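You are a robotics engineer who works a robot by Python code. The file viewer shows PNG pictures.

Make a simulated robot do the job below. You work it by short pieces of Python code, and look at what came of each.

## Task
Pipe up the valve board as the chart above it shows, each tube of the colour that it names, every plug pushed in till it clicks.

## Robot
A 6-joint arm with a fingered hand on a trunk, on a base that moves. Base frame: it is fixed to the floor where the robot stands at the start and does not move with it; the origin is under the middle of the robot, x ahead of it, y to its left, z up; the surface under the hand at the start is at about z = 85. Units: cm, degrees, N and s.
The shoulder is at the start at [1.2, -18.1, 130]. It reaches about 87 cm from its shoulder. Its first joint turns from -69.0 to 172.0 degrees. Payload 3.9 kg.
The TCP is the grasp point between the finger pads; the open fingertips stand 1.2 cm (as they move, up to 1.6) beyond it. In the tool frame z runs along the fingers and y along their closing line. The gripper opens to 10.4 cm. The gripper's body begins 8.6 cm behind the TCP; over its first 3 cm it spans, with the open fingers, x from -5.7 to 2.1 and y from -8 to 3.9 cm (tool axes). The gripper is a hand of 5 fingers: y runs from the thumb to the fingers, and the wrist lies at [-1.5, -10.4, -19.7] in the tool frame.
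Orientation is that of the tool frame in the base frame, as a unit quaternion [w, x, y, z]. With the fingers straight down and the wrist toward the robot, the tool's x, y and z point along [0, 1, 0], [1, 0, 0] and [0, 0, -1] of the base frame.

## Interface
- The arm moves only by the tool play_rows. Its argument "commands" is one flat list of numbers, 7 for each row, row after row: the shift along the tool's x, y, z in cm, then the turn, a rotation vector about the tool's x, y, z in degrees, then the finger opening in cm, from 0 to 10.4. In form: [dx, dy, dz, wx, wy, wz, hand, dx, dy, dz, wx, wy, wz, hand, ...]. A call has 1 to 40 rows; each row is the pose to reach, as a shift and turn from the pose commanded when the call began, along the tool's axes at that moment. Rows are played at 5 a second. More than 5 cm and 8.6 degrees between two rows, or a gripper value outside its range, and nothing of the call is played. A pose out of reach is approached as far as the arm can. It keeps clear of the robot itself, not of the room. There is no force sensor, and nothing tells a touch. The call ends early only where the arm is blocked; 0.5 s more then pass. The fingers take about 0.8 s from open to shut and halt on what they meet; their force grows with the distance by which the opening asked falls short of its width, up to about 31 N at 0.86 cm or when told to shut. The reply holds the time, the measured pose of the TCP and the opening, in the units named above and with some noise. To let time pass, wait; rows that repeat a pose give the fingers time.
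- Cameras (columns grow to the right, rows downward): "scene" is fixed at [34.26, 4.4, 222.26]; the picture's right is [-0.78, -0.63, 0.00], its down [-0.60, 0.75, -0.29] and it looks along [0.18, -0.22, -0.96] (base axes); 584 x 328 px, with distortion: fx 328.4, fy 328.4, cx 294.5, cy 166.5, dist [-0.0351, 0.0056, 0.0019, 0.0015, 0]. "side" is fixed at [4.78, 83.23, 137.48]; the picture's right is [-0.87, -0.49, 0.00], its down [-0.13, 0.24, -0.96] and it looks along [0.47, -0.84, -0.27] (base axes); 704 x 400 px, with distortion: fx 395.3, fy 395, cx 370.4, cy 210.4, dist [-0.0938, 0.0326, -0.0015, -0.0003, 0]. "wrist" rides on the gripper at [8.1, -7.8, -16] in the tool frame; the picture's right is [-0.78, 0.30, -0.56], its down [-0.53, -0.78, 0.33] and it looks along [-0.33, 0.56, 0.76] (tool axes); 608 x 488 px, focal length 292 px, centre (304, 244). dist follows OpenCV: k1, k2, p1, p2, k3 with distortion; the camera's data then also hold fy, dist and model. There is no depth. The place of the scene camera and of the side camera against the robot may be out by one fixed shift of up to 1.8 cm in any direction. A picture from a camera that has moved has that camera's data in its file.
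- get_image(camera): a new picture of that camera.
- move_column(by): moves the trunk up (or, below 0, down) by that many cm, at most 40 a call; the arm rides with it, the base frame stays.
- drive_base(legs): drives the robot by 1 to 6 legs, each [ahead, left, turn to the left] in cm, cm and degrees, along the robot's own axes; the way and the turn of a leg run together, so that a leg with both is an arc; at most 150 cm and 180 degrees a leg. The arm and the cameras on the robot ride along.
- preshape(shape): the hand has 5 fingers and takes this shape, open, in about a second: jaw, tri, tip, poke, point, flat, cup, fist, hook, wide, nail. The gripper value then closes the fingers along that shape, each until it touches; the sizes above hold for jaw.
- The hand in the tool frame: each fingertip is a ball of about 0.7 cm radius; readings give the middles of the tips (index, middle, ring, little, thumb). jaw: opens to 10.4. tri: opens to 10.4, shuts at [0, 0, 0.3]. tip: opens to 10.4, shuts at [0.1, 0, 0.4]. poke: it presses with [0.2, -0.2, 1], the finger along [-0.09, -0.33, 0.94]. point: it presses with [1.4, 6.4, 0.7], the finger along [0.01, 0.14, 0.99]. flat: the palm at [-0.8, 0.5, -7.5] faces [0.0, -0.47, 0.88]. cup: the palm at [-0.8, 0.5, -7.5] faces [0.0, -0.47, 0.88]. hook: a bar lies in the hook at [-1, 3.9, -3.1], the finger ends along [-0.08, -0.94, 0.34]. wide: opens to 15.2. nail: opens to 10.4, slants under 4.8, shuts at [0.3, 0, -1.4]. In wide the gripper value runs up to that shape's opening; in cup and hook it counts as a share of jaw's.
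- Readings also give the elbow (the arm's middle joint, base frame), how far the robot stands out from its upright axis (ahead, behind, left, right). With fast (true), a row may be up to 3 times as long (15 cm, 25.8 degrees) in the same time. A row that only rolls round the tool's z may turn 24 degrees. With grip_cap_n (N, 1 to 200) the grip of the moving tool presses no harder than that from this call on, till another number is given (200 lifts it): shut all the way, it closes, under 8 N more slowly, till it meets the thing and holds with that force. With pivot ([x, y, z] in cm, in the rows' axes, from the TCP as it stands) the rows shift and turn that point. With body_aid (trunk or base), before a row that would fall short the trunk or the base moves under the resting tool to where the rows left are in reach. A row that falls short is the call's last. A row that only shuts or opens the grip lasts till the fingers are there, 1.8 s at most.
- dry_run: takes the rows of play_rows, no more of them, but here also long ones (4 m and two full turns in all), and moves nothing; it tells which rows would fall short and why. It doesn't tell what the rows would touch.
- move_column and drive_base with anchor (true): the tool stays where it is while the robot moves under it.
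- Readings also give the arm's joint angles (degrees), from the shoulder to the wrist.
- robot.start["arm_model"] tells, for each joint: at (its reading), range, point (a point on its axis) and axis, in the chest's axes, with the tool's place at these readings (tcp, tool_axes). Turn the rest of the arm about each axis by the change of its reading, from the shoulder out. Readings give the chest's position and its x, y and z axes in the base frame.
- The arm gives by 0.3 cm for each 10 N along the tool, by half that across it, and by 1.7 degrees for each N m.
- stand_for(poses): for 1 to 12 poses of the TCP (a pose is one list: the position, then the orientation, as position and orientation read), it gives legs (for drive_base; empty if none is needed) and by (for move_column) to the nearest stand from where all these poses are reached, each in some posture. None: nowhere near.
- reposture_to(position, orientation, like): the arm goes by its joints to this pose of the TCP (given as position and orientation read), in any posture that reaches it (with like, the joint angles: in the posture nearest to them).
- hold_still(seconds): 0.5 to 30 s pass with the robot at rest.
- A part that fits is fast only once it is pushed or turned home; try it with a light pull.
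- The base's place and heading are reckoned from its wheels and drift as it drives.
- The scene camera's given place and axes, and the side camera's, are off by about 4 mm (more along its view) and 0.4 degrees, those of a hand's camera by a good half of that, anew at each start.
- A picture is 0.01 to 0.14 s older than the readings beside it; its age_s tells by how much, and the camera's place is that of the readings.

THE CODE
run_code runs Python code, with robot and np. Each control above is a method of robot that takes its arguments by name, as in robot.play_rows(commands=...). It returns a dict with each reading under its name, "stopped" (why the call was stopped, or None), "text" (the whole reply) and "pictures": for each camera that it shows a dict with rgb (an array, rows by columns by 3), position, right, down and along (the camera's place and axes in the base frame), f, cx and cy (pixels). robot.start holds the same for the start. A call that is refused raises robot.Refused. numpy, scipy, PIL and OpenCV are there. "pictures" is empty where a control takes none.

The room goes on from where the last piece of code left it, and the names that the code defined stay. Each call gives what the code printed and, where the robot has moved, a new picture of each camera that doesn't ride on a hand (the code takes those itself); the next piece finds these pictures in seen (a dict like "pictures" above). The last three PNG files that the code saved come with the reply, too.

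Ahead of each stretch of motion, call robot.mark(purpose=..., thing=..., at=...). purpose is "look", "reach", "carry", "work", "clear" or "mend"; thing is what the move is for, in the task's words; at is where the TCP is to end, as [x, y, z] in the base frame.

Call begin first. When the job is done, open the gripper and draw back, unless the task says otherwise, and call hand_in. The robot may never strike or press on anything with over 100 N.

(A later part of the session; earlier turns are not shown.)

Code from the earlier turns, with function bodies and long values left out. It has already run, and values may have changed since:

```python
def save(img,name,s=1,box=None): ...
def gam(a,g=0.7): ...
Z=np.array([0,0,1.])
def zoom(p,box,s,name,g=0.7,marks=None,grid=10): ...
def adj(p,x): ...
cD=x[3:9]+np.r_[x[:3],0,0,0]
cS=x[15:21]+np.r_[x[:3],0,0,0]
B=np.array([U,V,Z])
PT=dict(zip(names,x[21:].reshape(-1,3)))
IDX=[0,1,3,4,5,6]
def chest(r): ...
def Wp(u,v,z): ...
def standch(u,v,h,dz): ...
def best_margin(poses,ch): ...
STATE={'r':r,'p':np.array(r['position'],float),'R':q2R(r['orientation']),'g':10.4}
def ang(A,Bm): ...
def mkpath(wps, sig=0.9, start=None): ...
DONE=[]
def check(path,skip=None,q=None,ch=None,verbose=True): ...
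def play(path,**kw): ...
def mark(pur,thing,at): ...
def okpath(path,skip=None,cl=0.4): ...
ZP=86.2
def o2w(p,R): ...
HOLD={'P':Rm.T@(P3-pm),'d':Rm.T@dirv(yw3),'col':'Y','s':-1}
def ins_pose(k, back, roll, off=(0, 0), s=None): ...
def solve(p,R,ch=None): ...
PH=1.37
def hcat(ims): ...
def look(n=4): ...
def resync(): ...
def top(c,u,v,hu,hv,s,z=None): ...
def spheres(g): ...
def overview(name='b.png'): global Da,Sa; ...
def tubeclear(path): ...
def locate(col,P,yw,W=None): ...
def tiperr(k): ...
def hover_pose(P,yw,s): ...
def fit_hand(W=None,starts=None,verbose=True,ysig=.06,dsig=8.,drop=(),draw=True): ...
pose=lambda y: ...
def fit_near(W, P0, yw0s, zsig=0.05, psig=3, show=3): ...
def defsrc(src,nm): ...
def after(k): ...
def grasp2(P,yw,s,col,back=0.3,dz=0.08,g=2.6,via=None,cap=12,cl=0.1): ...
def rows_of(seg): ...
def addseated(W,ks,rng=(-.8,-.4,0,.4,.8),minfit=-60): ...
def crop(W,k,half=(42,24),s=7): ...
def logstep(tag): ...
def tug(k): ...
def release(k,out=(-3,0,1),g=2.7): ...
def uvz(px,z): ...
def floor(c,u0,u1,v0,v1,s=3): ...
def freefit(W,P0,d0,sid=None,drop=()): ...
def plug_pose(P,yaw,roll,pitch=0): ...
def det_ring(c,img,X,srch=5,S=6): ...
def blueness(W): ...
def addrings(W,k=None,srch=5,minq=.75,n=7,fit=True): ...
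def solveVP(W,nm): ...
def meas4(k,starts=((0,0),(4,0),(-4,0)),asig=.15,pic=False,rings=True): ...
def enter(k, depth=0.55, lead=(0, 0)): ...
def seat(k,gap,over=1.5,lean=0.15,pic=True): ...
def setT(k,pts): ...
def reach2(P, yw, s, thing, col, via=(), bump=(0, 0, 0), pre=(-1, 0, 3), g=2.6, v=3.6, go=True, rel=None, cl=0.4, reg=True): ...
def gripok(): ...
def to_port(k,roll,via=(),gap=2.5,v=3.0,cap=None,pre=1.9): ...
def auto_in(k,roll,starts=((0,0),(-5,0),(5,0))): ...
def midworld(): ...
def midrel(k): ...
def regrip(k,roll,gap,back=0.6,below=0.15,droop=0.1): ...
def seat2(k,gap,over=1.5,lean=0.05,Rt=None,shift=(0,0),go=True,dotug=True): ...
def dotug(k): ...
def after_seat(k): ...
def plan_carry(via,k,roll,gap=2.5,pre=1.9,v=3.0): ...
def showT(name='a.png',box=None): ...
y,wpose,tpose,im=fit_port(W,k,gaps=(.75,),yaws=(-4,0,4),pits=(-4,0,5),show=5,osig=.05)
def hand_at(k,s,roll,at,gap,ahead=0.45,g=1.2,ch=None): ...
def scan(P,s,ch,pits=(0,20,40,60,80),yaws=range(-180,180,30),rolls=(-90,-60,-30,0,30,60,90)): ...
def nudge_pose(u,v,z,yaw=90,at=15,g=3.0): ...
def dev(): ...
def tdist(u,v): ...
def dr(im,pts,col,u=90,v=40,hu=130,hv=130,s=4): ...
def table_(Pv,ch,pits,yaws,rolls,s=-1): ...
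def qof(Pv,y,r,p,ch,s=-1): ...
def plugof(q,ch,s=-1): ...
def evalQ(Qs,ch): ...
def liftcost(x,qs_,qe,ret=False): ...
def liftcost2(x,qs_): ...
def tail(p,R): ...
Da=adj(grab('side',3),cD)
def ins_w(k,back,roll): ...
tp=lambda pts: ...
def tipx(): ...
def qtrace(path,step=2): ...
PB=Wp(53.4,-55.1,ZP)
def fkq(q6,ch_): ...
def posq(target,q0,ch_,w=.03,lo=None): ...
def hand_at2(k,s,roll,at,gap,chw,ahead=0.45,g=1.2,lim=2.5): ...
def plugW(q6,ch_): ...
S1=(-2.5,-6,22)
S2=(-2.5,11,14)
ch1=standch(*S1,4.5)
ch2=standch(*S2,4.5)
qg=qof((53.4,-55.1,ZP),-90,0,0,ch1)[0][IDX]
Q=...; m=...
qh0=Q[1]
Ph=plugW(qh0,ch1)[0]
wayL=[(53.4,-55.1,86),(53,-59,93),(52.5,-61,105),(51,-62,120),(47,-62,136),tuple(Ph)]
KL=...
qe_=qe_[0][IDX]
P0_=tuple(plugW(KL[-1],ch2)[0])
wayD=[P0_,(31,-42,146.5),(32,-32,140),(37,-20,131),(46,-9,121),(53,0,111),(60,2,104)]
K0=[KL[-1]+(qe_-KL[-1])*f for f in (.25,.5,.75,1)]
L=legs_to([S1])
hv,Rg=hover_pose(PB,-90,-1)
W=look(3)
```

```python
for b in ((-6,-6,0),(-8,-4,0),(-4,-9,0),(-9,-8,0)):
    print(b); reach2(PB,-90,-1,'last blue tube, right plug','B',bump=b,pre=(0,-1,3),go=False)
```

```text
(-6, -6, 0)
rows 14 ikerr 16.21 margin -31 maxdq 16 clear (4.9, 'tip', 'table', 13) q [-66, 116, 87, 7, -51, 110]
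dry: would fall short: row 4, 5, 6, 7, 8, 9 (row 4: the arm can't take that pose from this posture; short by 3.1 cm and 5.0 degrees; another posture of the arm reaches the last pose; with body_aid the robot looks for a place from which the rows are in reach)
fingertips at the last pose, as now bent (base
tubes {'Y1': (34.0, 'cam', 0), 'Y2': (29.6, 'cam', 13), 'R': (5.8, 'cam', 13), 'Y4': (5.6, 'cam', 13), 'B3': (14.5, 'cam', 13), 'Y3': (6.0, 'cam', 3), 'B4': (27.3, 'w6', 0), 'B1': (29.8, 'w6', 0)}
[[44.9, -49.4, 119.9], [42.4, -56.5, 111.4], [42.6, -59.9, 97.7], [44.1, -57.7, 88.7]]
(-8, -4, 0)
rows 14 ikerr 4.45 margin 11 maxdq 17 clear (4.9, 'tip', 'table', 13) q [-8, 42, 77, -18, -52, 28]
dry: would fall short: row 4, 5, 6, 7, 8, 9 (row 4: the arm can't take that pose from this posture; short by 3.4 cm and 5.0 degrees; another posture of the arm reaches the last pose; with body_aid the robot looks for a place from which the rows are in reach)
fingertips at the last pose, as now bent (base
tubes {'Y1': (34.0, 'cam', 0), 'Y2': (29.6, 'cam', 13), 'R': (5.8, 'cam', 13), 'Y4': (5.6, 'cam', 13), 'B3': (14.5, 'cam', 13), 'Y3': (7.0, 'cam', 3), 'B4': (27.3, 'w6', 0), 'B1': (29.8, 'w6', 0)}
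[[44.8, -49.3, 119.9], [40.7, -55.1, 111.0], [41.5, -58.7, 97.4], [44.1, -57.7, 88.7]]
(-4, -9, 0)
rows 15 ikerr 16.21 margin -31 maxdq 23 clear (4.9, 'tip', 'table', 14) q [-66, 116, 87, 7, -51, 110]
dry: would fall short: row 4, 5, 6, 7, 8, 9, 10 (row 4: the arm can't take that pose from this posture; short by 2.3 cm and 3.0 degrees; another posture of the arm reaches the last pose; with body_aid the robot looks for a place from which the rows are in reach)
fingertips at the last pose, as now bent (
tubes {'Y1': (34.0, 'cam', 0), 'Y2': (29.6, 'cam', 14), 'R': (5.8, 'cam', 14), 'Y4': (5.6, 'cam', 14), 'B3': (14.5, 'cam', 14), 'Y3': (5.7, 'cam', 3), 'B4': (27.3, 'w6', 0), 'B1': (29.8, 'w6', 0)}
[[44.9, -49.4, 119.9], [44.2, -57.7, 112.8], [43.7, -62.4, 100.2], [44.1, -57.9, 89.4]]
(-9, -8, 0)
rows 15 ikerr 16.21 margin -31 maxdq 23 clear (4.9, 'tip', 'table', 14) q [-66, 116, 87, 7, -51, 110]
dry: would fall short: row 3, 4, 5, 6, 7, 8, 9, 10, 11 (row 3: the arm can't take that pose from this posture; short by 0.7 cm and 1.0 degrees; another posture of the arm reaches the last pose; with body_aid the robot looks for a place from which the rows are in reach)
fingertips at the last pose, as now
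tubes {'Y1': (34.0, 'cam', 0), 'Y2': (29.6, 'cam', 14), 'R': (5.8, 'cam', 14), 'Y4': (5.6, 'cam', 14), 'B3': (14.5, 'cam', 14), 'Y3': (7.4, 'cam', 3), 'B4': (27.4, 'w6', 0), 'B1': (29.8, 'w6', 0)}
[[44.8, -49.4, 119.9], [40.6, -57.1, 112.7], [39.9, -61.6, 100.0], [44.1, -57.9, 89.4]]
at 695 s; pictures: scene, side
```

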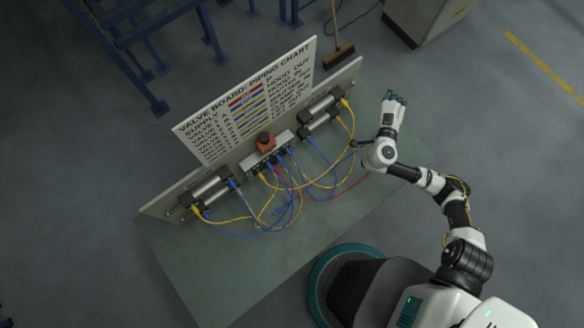

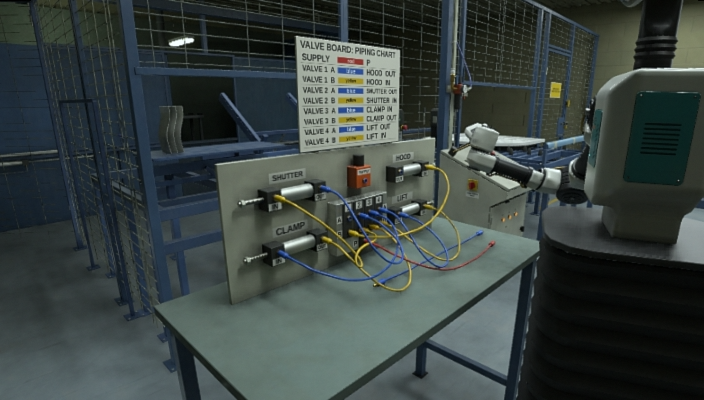

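```python
resync(); hv,Rg=hover_pose(PB,-90,-1); hv=hv-1.0*Z
w=freearc((STATE['p'],STATE['R'],2.7),(hv+1.5*Z,Rg,2.6),cl0=5.5,mg0=17)+[(hv,Rg,2.6,2.0)]
path=mkpath(w,sig=0.85); e,mm,wv,qe=check(path); tc_=tubeclear(path); qs(path); print(np.array([B@o2wP(p) for p,R,g in path[::2]]).round(0).tolist())
```

```text
freearc clear 5.5 margin 20
rows 14 ikerr 0.01 margin 20 maxdq 6 clear (4.9, 'tip', 'table', 13) q [-8, 42, 77, -18, -52, 28]
tubes {'Y1': (32.3, 'cam', 4), 'Y2': (27.8, 'cam', 7), 'R': (5.8, 'cam', 13), 'Y4': (5.6, 'cam', 13), 'B3': (13.8, 'cam', 9), 'Y3': (5.3, 'cam', 5), 'B4': (25.8, 'cam', 3), 'B1': (28.8, 'cam', 3)}
[[2, 49, 112, -36, -95, 49], [-3, 51, 112, -33, -92, 45], [-10, 54, 111, -29, -87, 40], [-13, 52, 104, -25, -79, 35], [-13, 48, 95, -22, -70, 32], [-11, 45, 83, -18, -58, 29], [-9, 42, 77, -18, -53, 28]]
[[54.0, -48.0, 120.0], [54.0, -48.0, 118.0], [54.0, -50.0, 114.0], [54.0, -52.0, 107.0], [54.0, -54.0, 99.0], [53.0, -56.0, 92.0], [53.0, -56.0, 89.0]]
at 695 s; pictures: none, as the robot has not moved
```

```python
if okpath(path):
    mark('reach','last blue tube, right plug',hv); play(path,grip_cap_n=10); W=look(6)
    P1,yw1,im1=locate('B',PB,-90,W); HOLD['col']='B'; P2,yw2,im2=fit_near(W,P1,(yw1-4,yw1,yw1+4))
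    save(hcat([gam(W['rgb']).astype(np.uint8),im1,im2]),'a.png')
```

```text
rows 14 ikerr 0.01 margin 20 maxdq 6 clear (4.9, 'tip', 'table', 13) q [-8, 42, 77, -18, -52, 28]
t 698.4 uvz [ 44.36 -57.61  88.6 ] err [0.27 0.02 0.05] (reply [ 0.18  0.05 -0.08] ) rot 0.3 grip 2.67 tips [0.16, 2.01, -1.49] [0.23, -2.15, -1.6] q [-9, 42, 78, -18, -53, 28] 
plug [ 53.78 -55.92  85.85] yaw -88.7 off 0.48 rms 0.11
 -76.1 [ 53.74 -55.86  85.87] [ -1.03 -88.6 ]
 -76.1 [ 53.73 -55.84  85.87] [ -1.21 -88.5 ]
 -76.0 [ 53.73 -55.84  85.87] [ -1.24 -88.45]
at 698 s; pictures: scene, side, a.png
```

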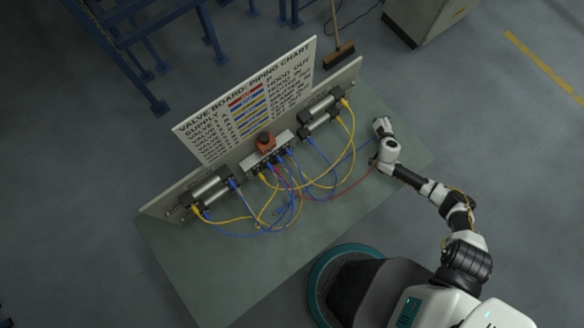

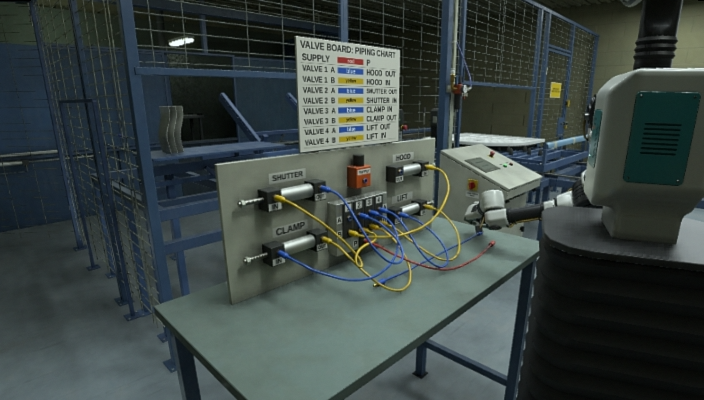

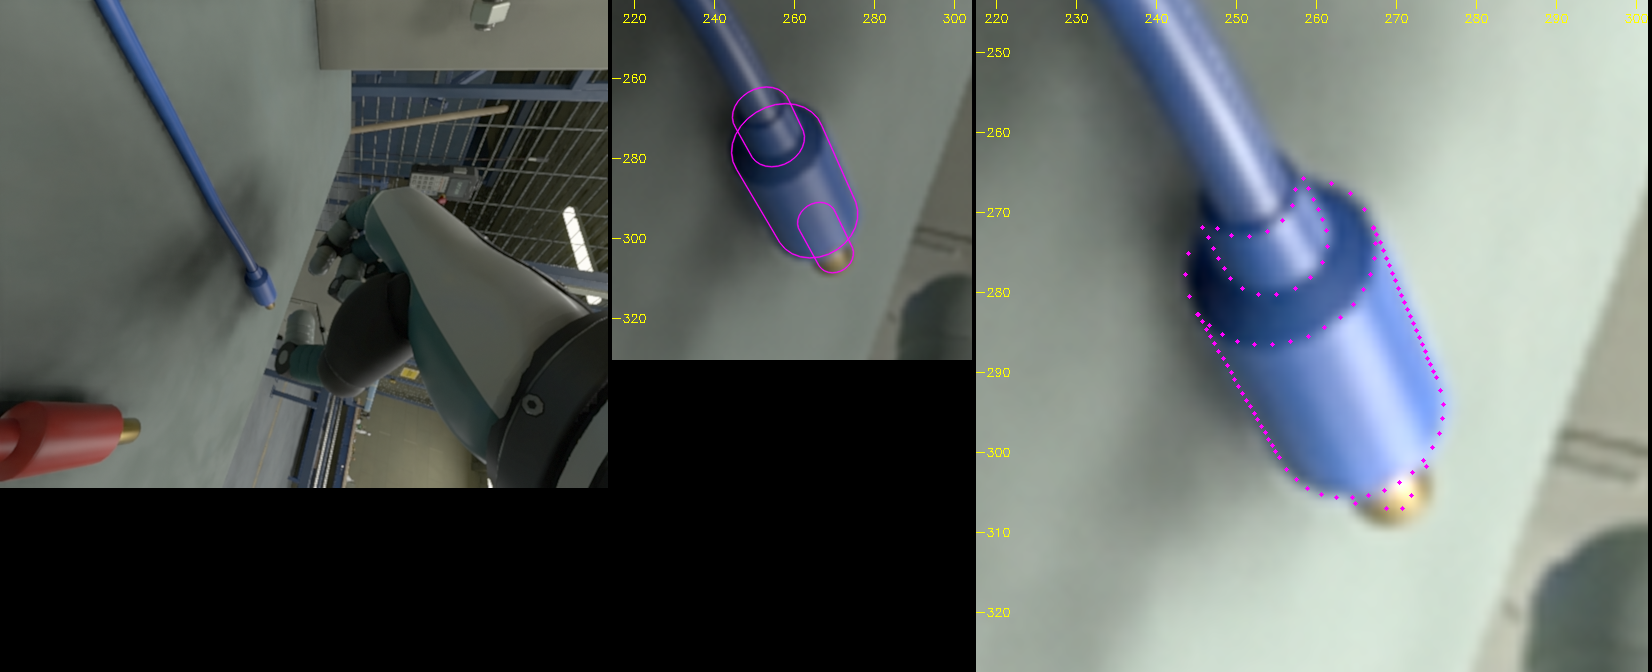

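```python
Pm=(P1+P2)/2; Pm[2]=ZP; ywm=(yw1+yw2)/2
im=grasp2(Pm,ywm,-1,'B',back=0.45,dz=0.1,g=2.6)
print(gripok(),HOLD); save(hcat([gam(STATE['W']['rgb']).astype(np.uint8),im]),'a.png')
```

```text
rows 6 ikerr 0.01 margin 28 maxdq 3 clear (1.5, 'tip', 'table', 5) q [-5, 38, 67, -23, -44, 29]
t 700.7 uvz [ 44.47 -58.07  85.03] err [ 0.03  0.03 -0.12] (reply [0.04 0.02 0.02] ) rot 0.4 grip 1.45 tips [0.27, 1.25, -1.25] [0.23, -1.79, -1.51] q [-6, 38, 68, -24, -46, 30] 
expected ahead 0.43 below -0.07 side 0.19 half-width 1.52
  fit -73.7 [-0.05 -0.22 -1.09] pitch -0.9 yaw 0.1 |  fit -73.5 [-0.05 -0.22 -1.09] pitch -1.0 yaw 0.3 | below tips -0.01 ahead 0.42
True {'P': array([-0.05, -0.22, -1.09]), 'd': array([-0.69,  0.  ,  0.72]), 'col': 'B', 's': -1, 'fit': np.float64(-73.68295651993687), 'ah': np.float64(0.4282555115389266)}
at 701 s; pictures: scene, side, a.png
```

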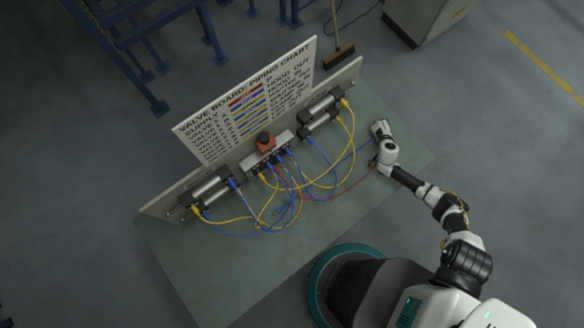

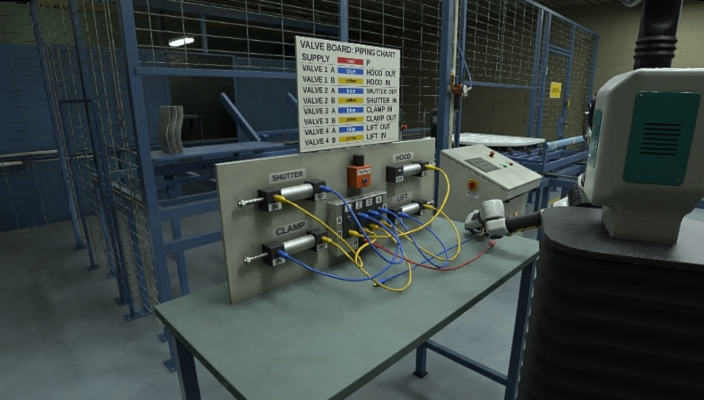

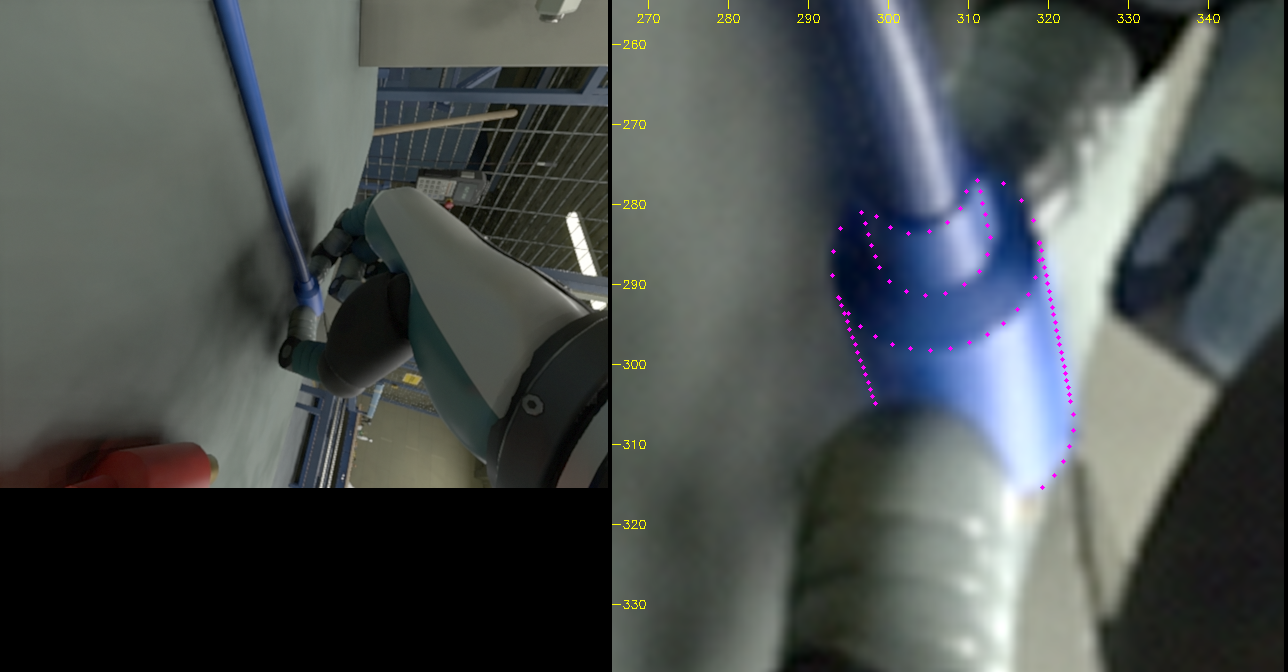

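```python
ch=chest(STATE['r']); chW=o2w(*ch); qg=np.array(STATE['r']['joint angles'],float)[IDX]; SPH=spheres(1.5)
Ph=plugW(qh0,chW)[0]; print(Ph)
wayL=[(53.75,-55.9,86),(53.5,-59.5,93),(53,-62,105),(51.5,-63,120),(47.5,-63,136),tuple(Ph+[0,0,.3])]
c1,KL=optpath(qg,KL[1:],wayL,(53,-10),chW,endw=1.5,qt=qh0,wq=.1,dl0=26,mg0=13)
tailclear(KL,(53,-25),chW)
path=qrows(KL,30); print(okpath(path)); tubeclear(path)
```

```text
[ 38.34 -61.19 151.5 ]
cost 2.0 maxdl 24 minmg 13 box 8.8 tube 2.9
[-6, 38, 68, -24, -46, 30] (array([ 54., -55.,  86.]), -89, 0, 0) 0 29
[-2, 39, 68, -32, -58, 21] (array([ 54., -58.,  92.]), -91, 17, -4) 8 28
[1, 41, 68, -40, -68, 12] (array([ 53., -61.,  99.]), -95, 32, -8) 14 28
[5, 43, 67, -46, -77, 4] (array([ 53., -62., 106.]), -100, 44, -10) 17 28
[10, 45, 67, -50, -84, -5] (array([ 52., -62., 113.]), -107, 53, -11) 19 28
[16, 48, 66, -54, -90, -13] (array([ 52., -63., 120.]), -117, 58, -8) 20 24
[22, 51, 65, -59, -95, -20] (array([ 50., -63., 127.]), -131, 61, -2) 22 19
[30, 54, 63, -64, -99, -27] (array([ 48., -63., 134.]), -145, 63, 3) 23 15
[37, 57, 62, -69, -101, -36] (array([ 45., -63., 141.]), -156, 64, 6) 24 13
[43, 60, 63, -75, -102, -46] (array([ 42., -62., 147.]), -165, 66, 7) 22 13
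[48, 63, 63, -80, -102, -55] (array([ 39., -61., 151.]), -170, 67, 5) 21 12
tail to arm [10, 8, 7, 7, 7, 6, 7, 6, 5, 4, 7]
step 3.1 cm 5.8 deg
rows 30 ikerr 0.01 margin 13 maxdq 4 clear (2.2, 'tip', 'table', 0) q [48, 62, 63, -79, -102, -54]
True
tubes {'Y1': (36.9, 'w6', 8), 'Y2': (30.2, 'cam', 0), 'R': (2.9, 'cam', 0), 'Y4': (4.8, 'cam', 0), 'B3': (15.2, 'cam', 0), 'Y3': (4.7, 'w7b', 12), 'B4': (31.7, 'w6', 9), 'B1': (34.8, 'w6', 6)}
at 701 s; pictures: scene, side
```

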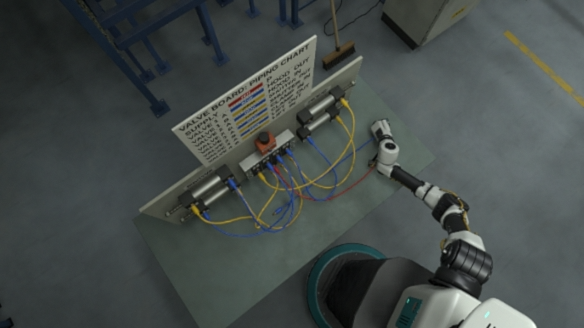

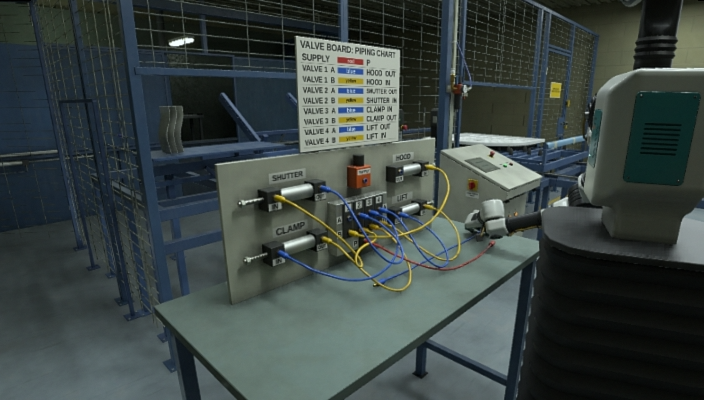

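```python
mark('carry','last blue tube to valve 1 A',ins_pose('1A',0,-30)[0])
play(path,grip_cap_n=22); W=look(4); im=fit_hand(W,starts=[(0,0),(-10,0),(10,0),(-20,0),(0,8),(0,-8)]); print(gripok())
overview('b.png'); save(hcat([gam(W['rgb']).astype(np.uint8),im]),'a.png'); save(gam(Da['rgb']),'c.png',3,(300,20,620,320))
```

```text
t 707.1 uvz [ 27.97 -62.11 151.94] err [-0.03  0.09  0.08] (reply [-0.12  0.23  0.05] ) rot 0.3 grip 1.02 tips [0.4, 1.25, -1.31] [0.18, -1.36, -1.51] q [47, 63, 65, -80, -103, -56] 
  fit -76.8 [-0.04 -0.01 -1.18] pitch -8.0 yaw 1.1 |  fit -75.4 [-0.06 -0.   -1.16] pitch -8.5 yaw 1.2 | below tips -0.03 ahead 0.41
True
at 711 s; pictures: scene, side, b.png, a.png, c.png
```

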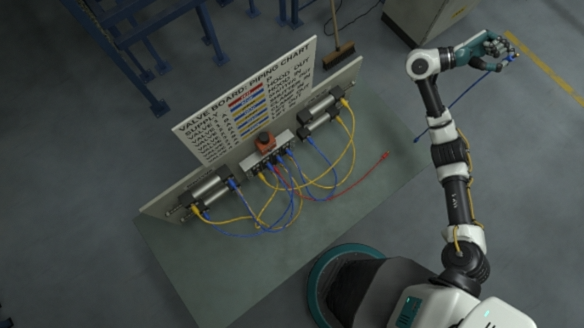

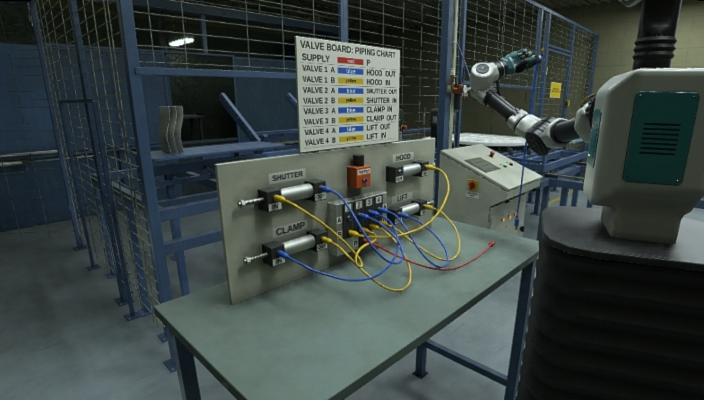

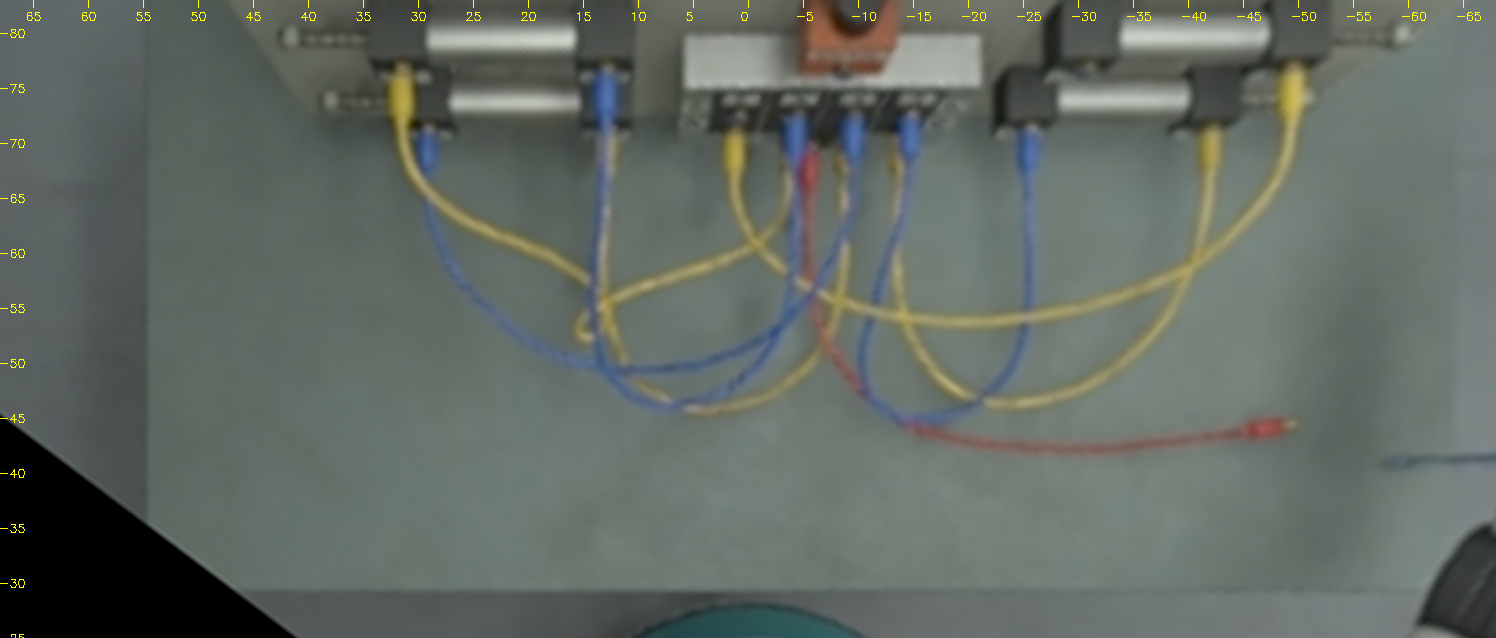

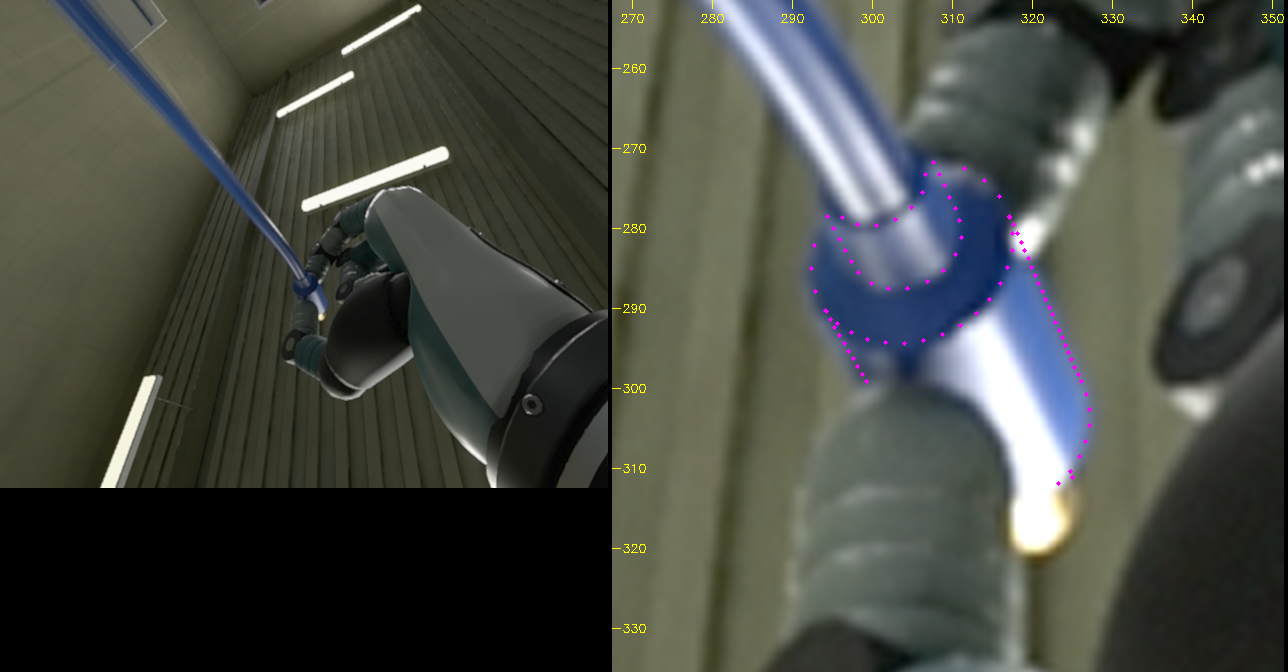

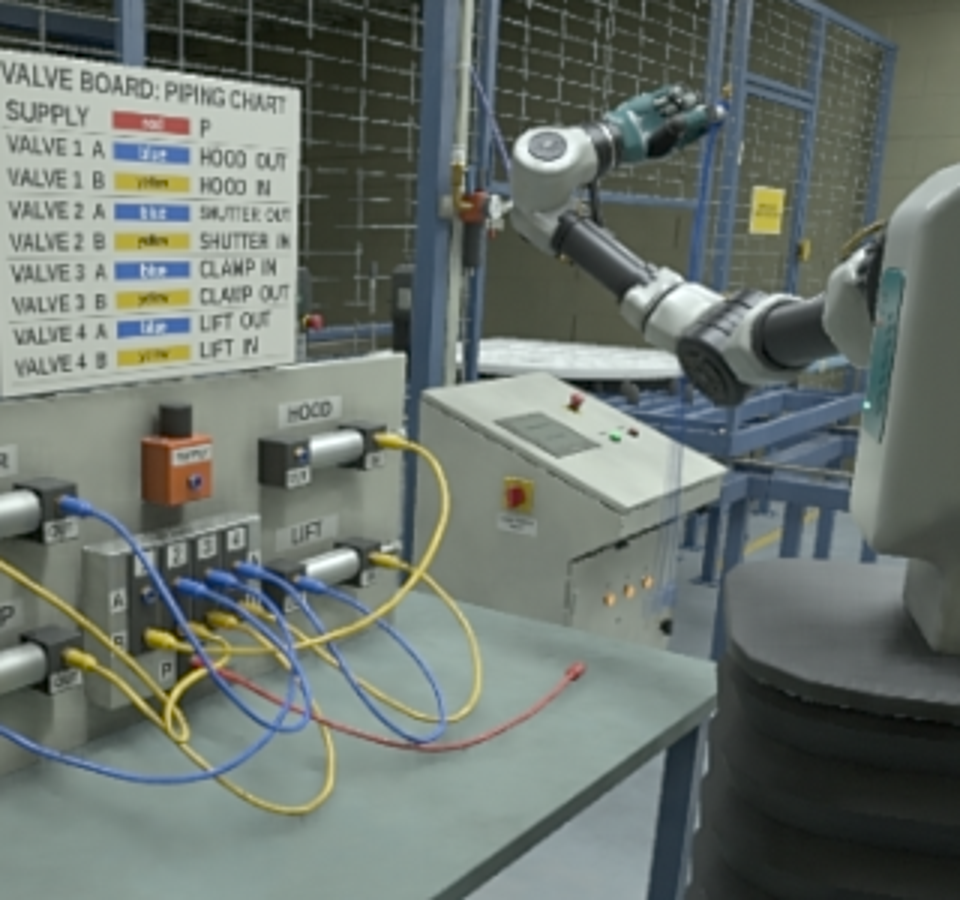

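```python
L=legs_to([S2]); print(L); ride2(np.array(STATE['r']['joint angles'],float),track(L,n=30))
drive_legs(L)
def tailpos(n=1):
    S_=adj(robot.get_image(camera='scene')['pictures']['scene'],cS); D_=adj(robot.get_image(camera='side')['pictures']['side'],cD); return S_,D_
Ss=[tailpos() for i in range(3)]
save(hcat([top(s[0],40,-45,14,22,12) for s in Ss]),'a.png'); save(hcat([zoom(gam(s[1]['rgb']),(440,150,560,290),4,None,grid=20) for s in Ss]),'b.png')
print(plugW(np.array(STATE['r']['joint angles'],float)[IDX],o2w(*chest(STATE['r']))))
```

```text
[[5.1, 17.2, -7.5]]
{} base-table min 31.4
[[37.0, -61.0, 152.0, 31.0], [36.0, -59.0, 152.0, 31.0], [35.0, -57.0, 152.0, 32.0], [33.0, -54.0, 152.0, 32.0], [32.0, -52.0, 152.0, 32.0], [31.0, -50.0, 152.0, 32.0], [30.0, -48.0, 152.0, 32.0]]
drove to [-2.8 11.3 14.4] clock 716.2 tcp [ 29.6  -48.21 151.93] 
Traceback (most recent call last):
  File "code441", line 6, in <module>
    save(hcat([top(s[0],40,-45,14,22,12) for s in Ss]),'a.png'); save(hcat([zoom(gam(s[1]['rgb']),(440,150,560,290),4,None,grid=20) for s in Ss]),'b.png')
                                                                            ~~~~^^^^^^^^^^^^^^^^^^^^^^^^^^^^^^^^^^^^^^^^^^^^^^^^^^^
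  File "code6", line 4, in zoom
    a=gam(p['rgb'],g).astype(np.uint8)
          ~^^^^^^^
IndexError: only integers, slices (`:`), ellipsis (`...`), numpy.newaxis (`None`) and integer or boolean arrays are valid indices
at 718 s; pictures: scene, side, a.png
```

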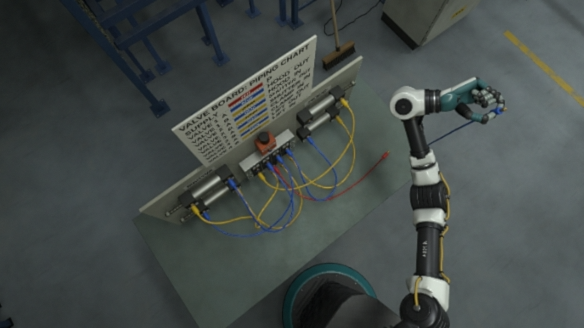

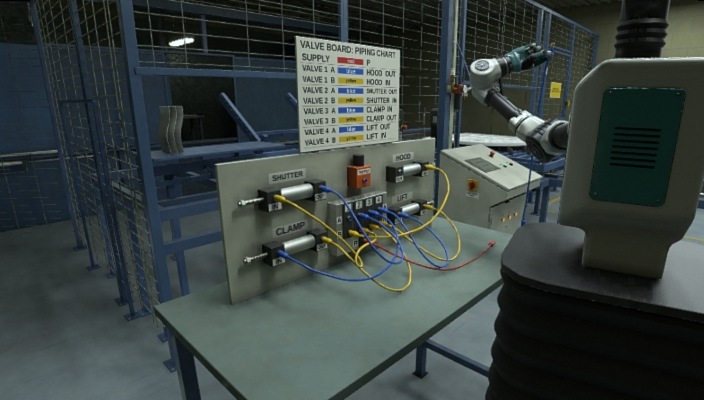

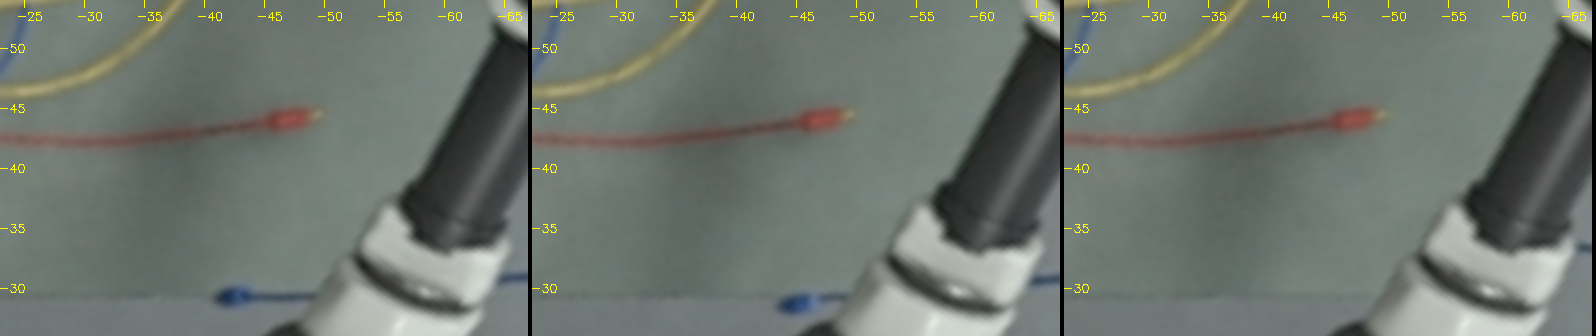

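```python
r=robot.hold_still(seconds=5); STATE['r']=r
Ss=[tailpos() for i in range(5)]
save(hcat([top(s[0],36,-48,12,16,10) for s in Ss]),'a.png'); save(hcat([zoom(s[1],(490,150,560,260),5,None,grid=20) for s in Ss]),'b.png')
print(plugW(np.array(STATE['r']['joint angles'],float)[IDX],o2w(*chest(STATE['r']))))
```

```text
(array([ 30.59, -47.43, 151.67]), array([-0.25, -0.01,  0.97]))
at 728 s; pictures: scene, side, a.png, b.png
```

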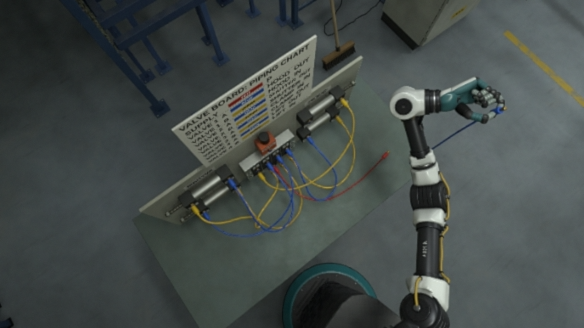

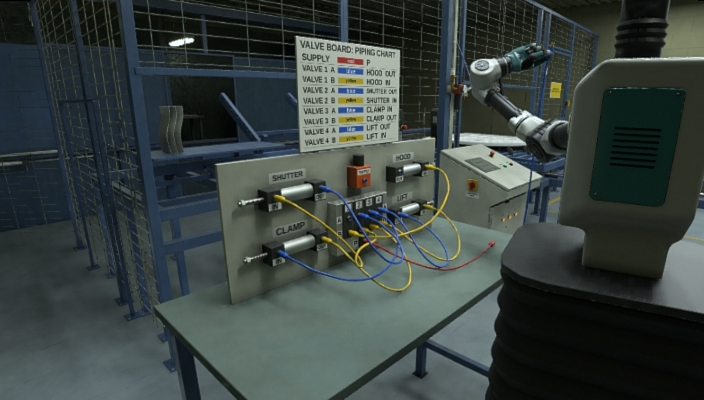

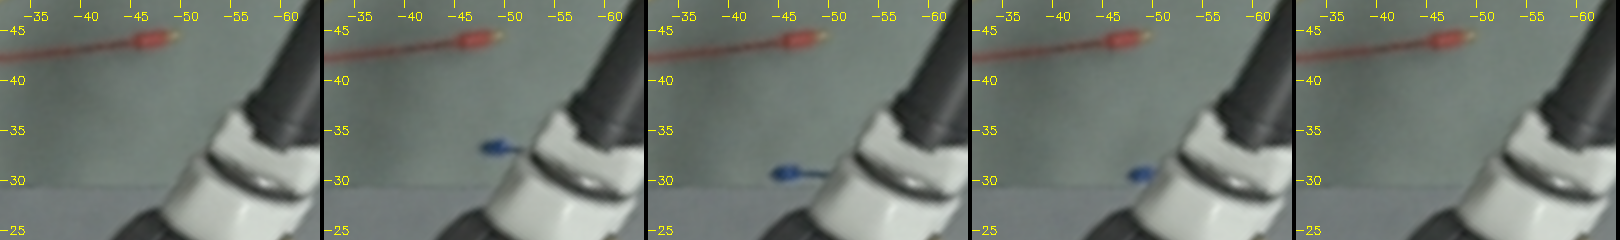

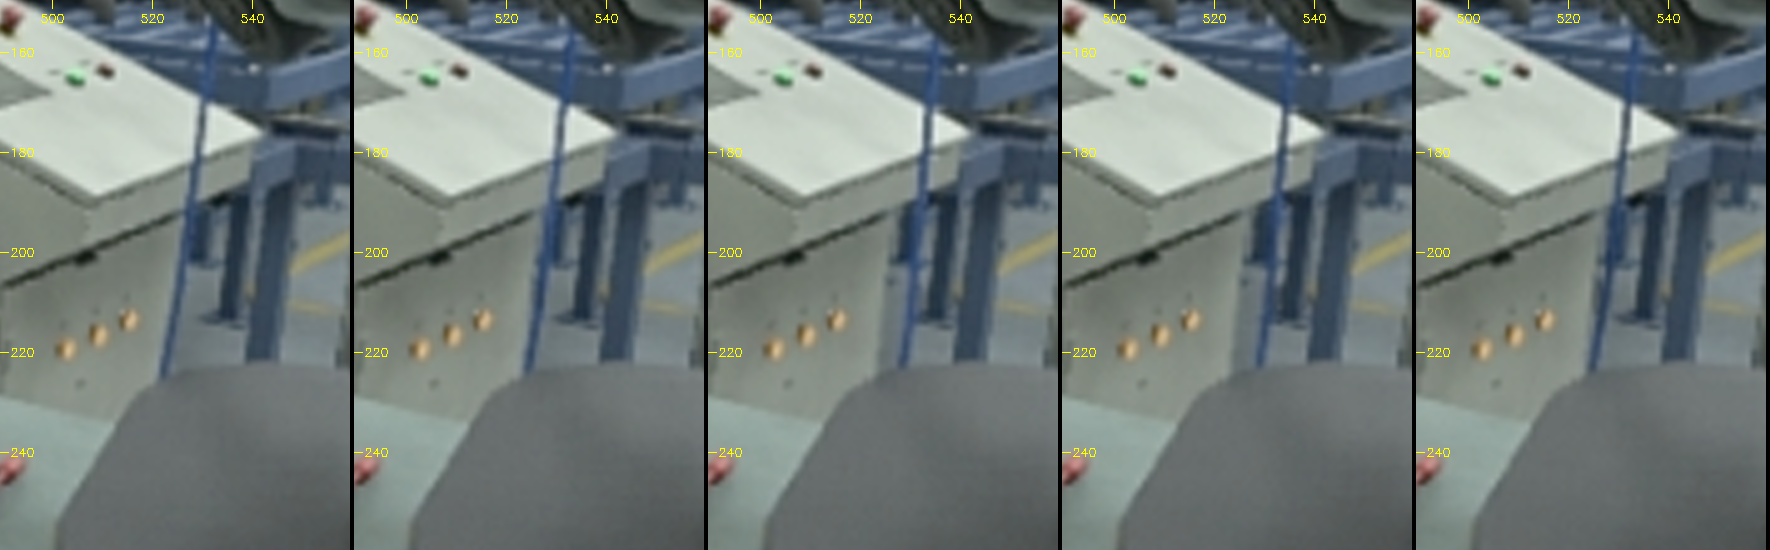

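```python
k='1A'; ROLL=-30
W=look(3); ch=chest(STATE['r']); chW=o2w(*ch); q0=np.array(STATE['r']['joint angles'],float)[IDX]
pe,Re=ins_pose(k,6.0,ROLL,off=(0,1.2)); qe_,m=solve(pe,Re); qe_=qe_[IDX]; print(qe_.round(0),m,plugW(qe_,chW))
P0_=tuple(plugW(q0,chW)[0]); Pe=tuple(plugW(qe_,chW)[0])
wayD=[P0_,(32.3,-42.5,147.3),(32.5,-32,141),(37,-20,132),(46,-9,121),(53,0,111),Pe]
K0=[q0+(qe_-q0)*f for f in (.2,.4,.6,.8,1)]
c2,KD=optpath(q0,K0,wayD,(33.5,-43),chW,qt=qe_,wq=.4,dl0=45,cl0=3.,q6max=-45,wp=.45,mg0=13,nfev=120)
tailclear(KD,(33.5,-43),chW)
path=qrows(KD,36,a=4,b=2.4); e,mm,wv,qq=check(path,k); tubeclear(path); print(np.array([B@o2wP(p+R@HOLD['P']) for p,R,g in path[::2]]).round(1).tolist())
```

```text
[ 31.  -3.  92.   1. -89. -96.] 20.283653504971905 (array([ 60.01,   2.34, 102.73]), array([1., 0., 0.]))
cost 75.8 maxdl 64 minmg 12 box 7.0 tube 3.3
[47, 63, 65, -80, -103, -56] (array([ 31., -47., 151.]), -178, 67, 6) 14 12
[34, 59, 84, -79, -102, -47] (array([ 34., -40., 148.]), 172, 62, 37) 20 12
[26, 48, 101, -80, -102, -49] (array([ 35., -34., 143.]), -166, 62, 31) 20 12
[28, 27, 114, -83, -102, -67] (array([ 34., -27., 137.]), -122, 58, -7) 26 13
[30, 7, 121, -80, -98, -82] (array([ 36., -22., 133.]), -89, 47, -29) 40 17
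[26, -1, 126, -67, -89, -84] (array([ 41., -19., 129.]), -68, 41, -30) 46 18
[17, 0, 129, -42, -79, -93] (array([ 48., -16., 123.]), -35, 38, -39) 46 13
[9, 4, 132, -10, -74, -122] (array([ 52.,  -8., 118.]), 11, 32, -58) 45 11
[8, 6, 128, 12, -73, -139] (array([ 54.,  -2., 112.]), 35, 24, -61) 44 13
[17, 3, 112, 12, -78, -125] (array([ 58.,   1., 106.]), 21, 15, -42) 47 16
[27, -2, 96, 4, -83, -103] (array([ 60.,   2., 103.]), 1, 0, -30) 63 19
tail to arm [7, 6, 7, 9, 13, 15, 15, 15, 14, 14, 15]
step 3.7 cm 9.3 deg
rows 36 ikerr 0.01 margin 12 maxdq 8 clear (3.5, 'ttip', '2A', 35) q [26, 0, 97, 6, -83, -103]
tubes {'Y1': (3.6, 'ipip', 34), 'Y2': (8.3, 'ipip', 35), 'R': (11.1, 'itip', 35), 'Y4': (11.5, 'tip', 34), 'B3': (8.9, 'tip', 33), 'Y3': (4.0, 'itip', 35), 'B4': (5.0, 'tip', 34), 'B1': (2.7, 'ttip', 35)}
[[31.1, -47.2, 151.3], [32.3, -44.6, 150.4], [33.8, -40.8, 148.3], [34.7, -35.5, 143.8], [34.4, -30.5, 139.0], [34.4, -26.0, 135.5], [36.5, -22.4, 132.6], [40.9, -20.3, 129.3], [45.3, -18.4, 125.8], [48.7, -15.8, 122.7], [50.9, -12.4, 120.0], [52.3, -8.4, 117.5], [53.2, -3.9, 114.4], [55.4, -0.9, 109.9], [57.5, -0.1, 106.7], [58.9, 0.4, 104.7], [59.7, 1.0, 103.5], [60.1, 1.4, 102.8]]
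at 731 s; pictures: none, as the robot has not moved
```

```python
pe,Re=ins_pose(k,6.5,ROLL,off=(0.8,2.8)); qe_,m=solve(pe,Re); qe_=qe_[IDX]; Pe=tuple(plugW(qe_,chW)[0])
wayD=[P0_,(32.3,-42.5,147.3),(32.5,-32,141),(37,-20,132),(46,-9,122),(53,1,112),Pe]
c2,KD=optpath(q0,KD[1:],wayD,(33.5,-43),chW,qt=qe_,wq=.4,dl0=47,cl0=4.,q6max=-45,wp=.45,mg0=13,nfev=120,verbose=False)
path=qrows(KD,40,a=4.5,b=2.8); ok=okpath(path,k); tc_=tubeclear(path); print(ok,np.array([B@o2wP(p+R@HOLD['P']) for p,R,g in path[::3]]).round(1).tolist())
mx=max(ang(x[1],y[1]) for x,y in zip(path,path[1:]))
if ok and mx<8.5 and min(v[0] for v in tc_.values())>3:
    play(path,grip_cap_n=22); W=look(6); overview('b.png'); save(gam(W['rgb']),'a.png',1.6); save(gam(Da['rgb']),'c.png',4,(290,120,540,320))
```

```text
cost 81.7 maxdl 65 minmg 12 box 7.5 tube 2.9
step 3.2 cm 8.1 deg
rows 40 ikerr 0.00 margin 12 maxdq 7 clear (4.7, 'ttip', '2A', 38) q [27, -1, 99, 6, -86, -102]
tubes {'Y1': (5.2, 'ipip', 39), 'Y2': (9.2, 'ipip', 39), 'R': (12.6, 'itip', 39), 'Y4': (12.9, 'tip', 39), 'B3': (10.0, 'tip', 37), 'Y3': (5.7, 'itip', 39), 'B4': (6.3, 'tip', 39), 'B1': (3.5, 'lmcp', 39)}
True [[31.1, -47.3, 151.3], [32.8, -43.6, 149.9], [34.5, -37.1, 145.4], [34.4, -30.5, 139.1], [34.7, -24.9, 134.8], [39.0, -21.1, 130.6], [44.9, -18.4, 126.1], [49.3, -14.9, 122.2], [51.9, -10.1, 119.2], [53.3, -4.1, 115.9], [56.3, -0.0, 110.1], [58.4, 0.8, 106.7], [59.4, 1.4, 105.0], [59.7, 1.9, 104.2]]
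t 744.0 uvz [ 55.25  -0.27 103.32] err [ 0.02  0.21 -0.15] (reply [-0.05  0.17 -0.1 ] ) rot 0.2 grip 1.07 tips [0.46, 1.23, -1.38] [0.3, -1.34, -1.61] q [27, -1, 100, 6, -86, -102]
at 744 s; pictures: scene, side, b.png, a.png, c.png
```

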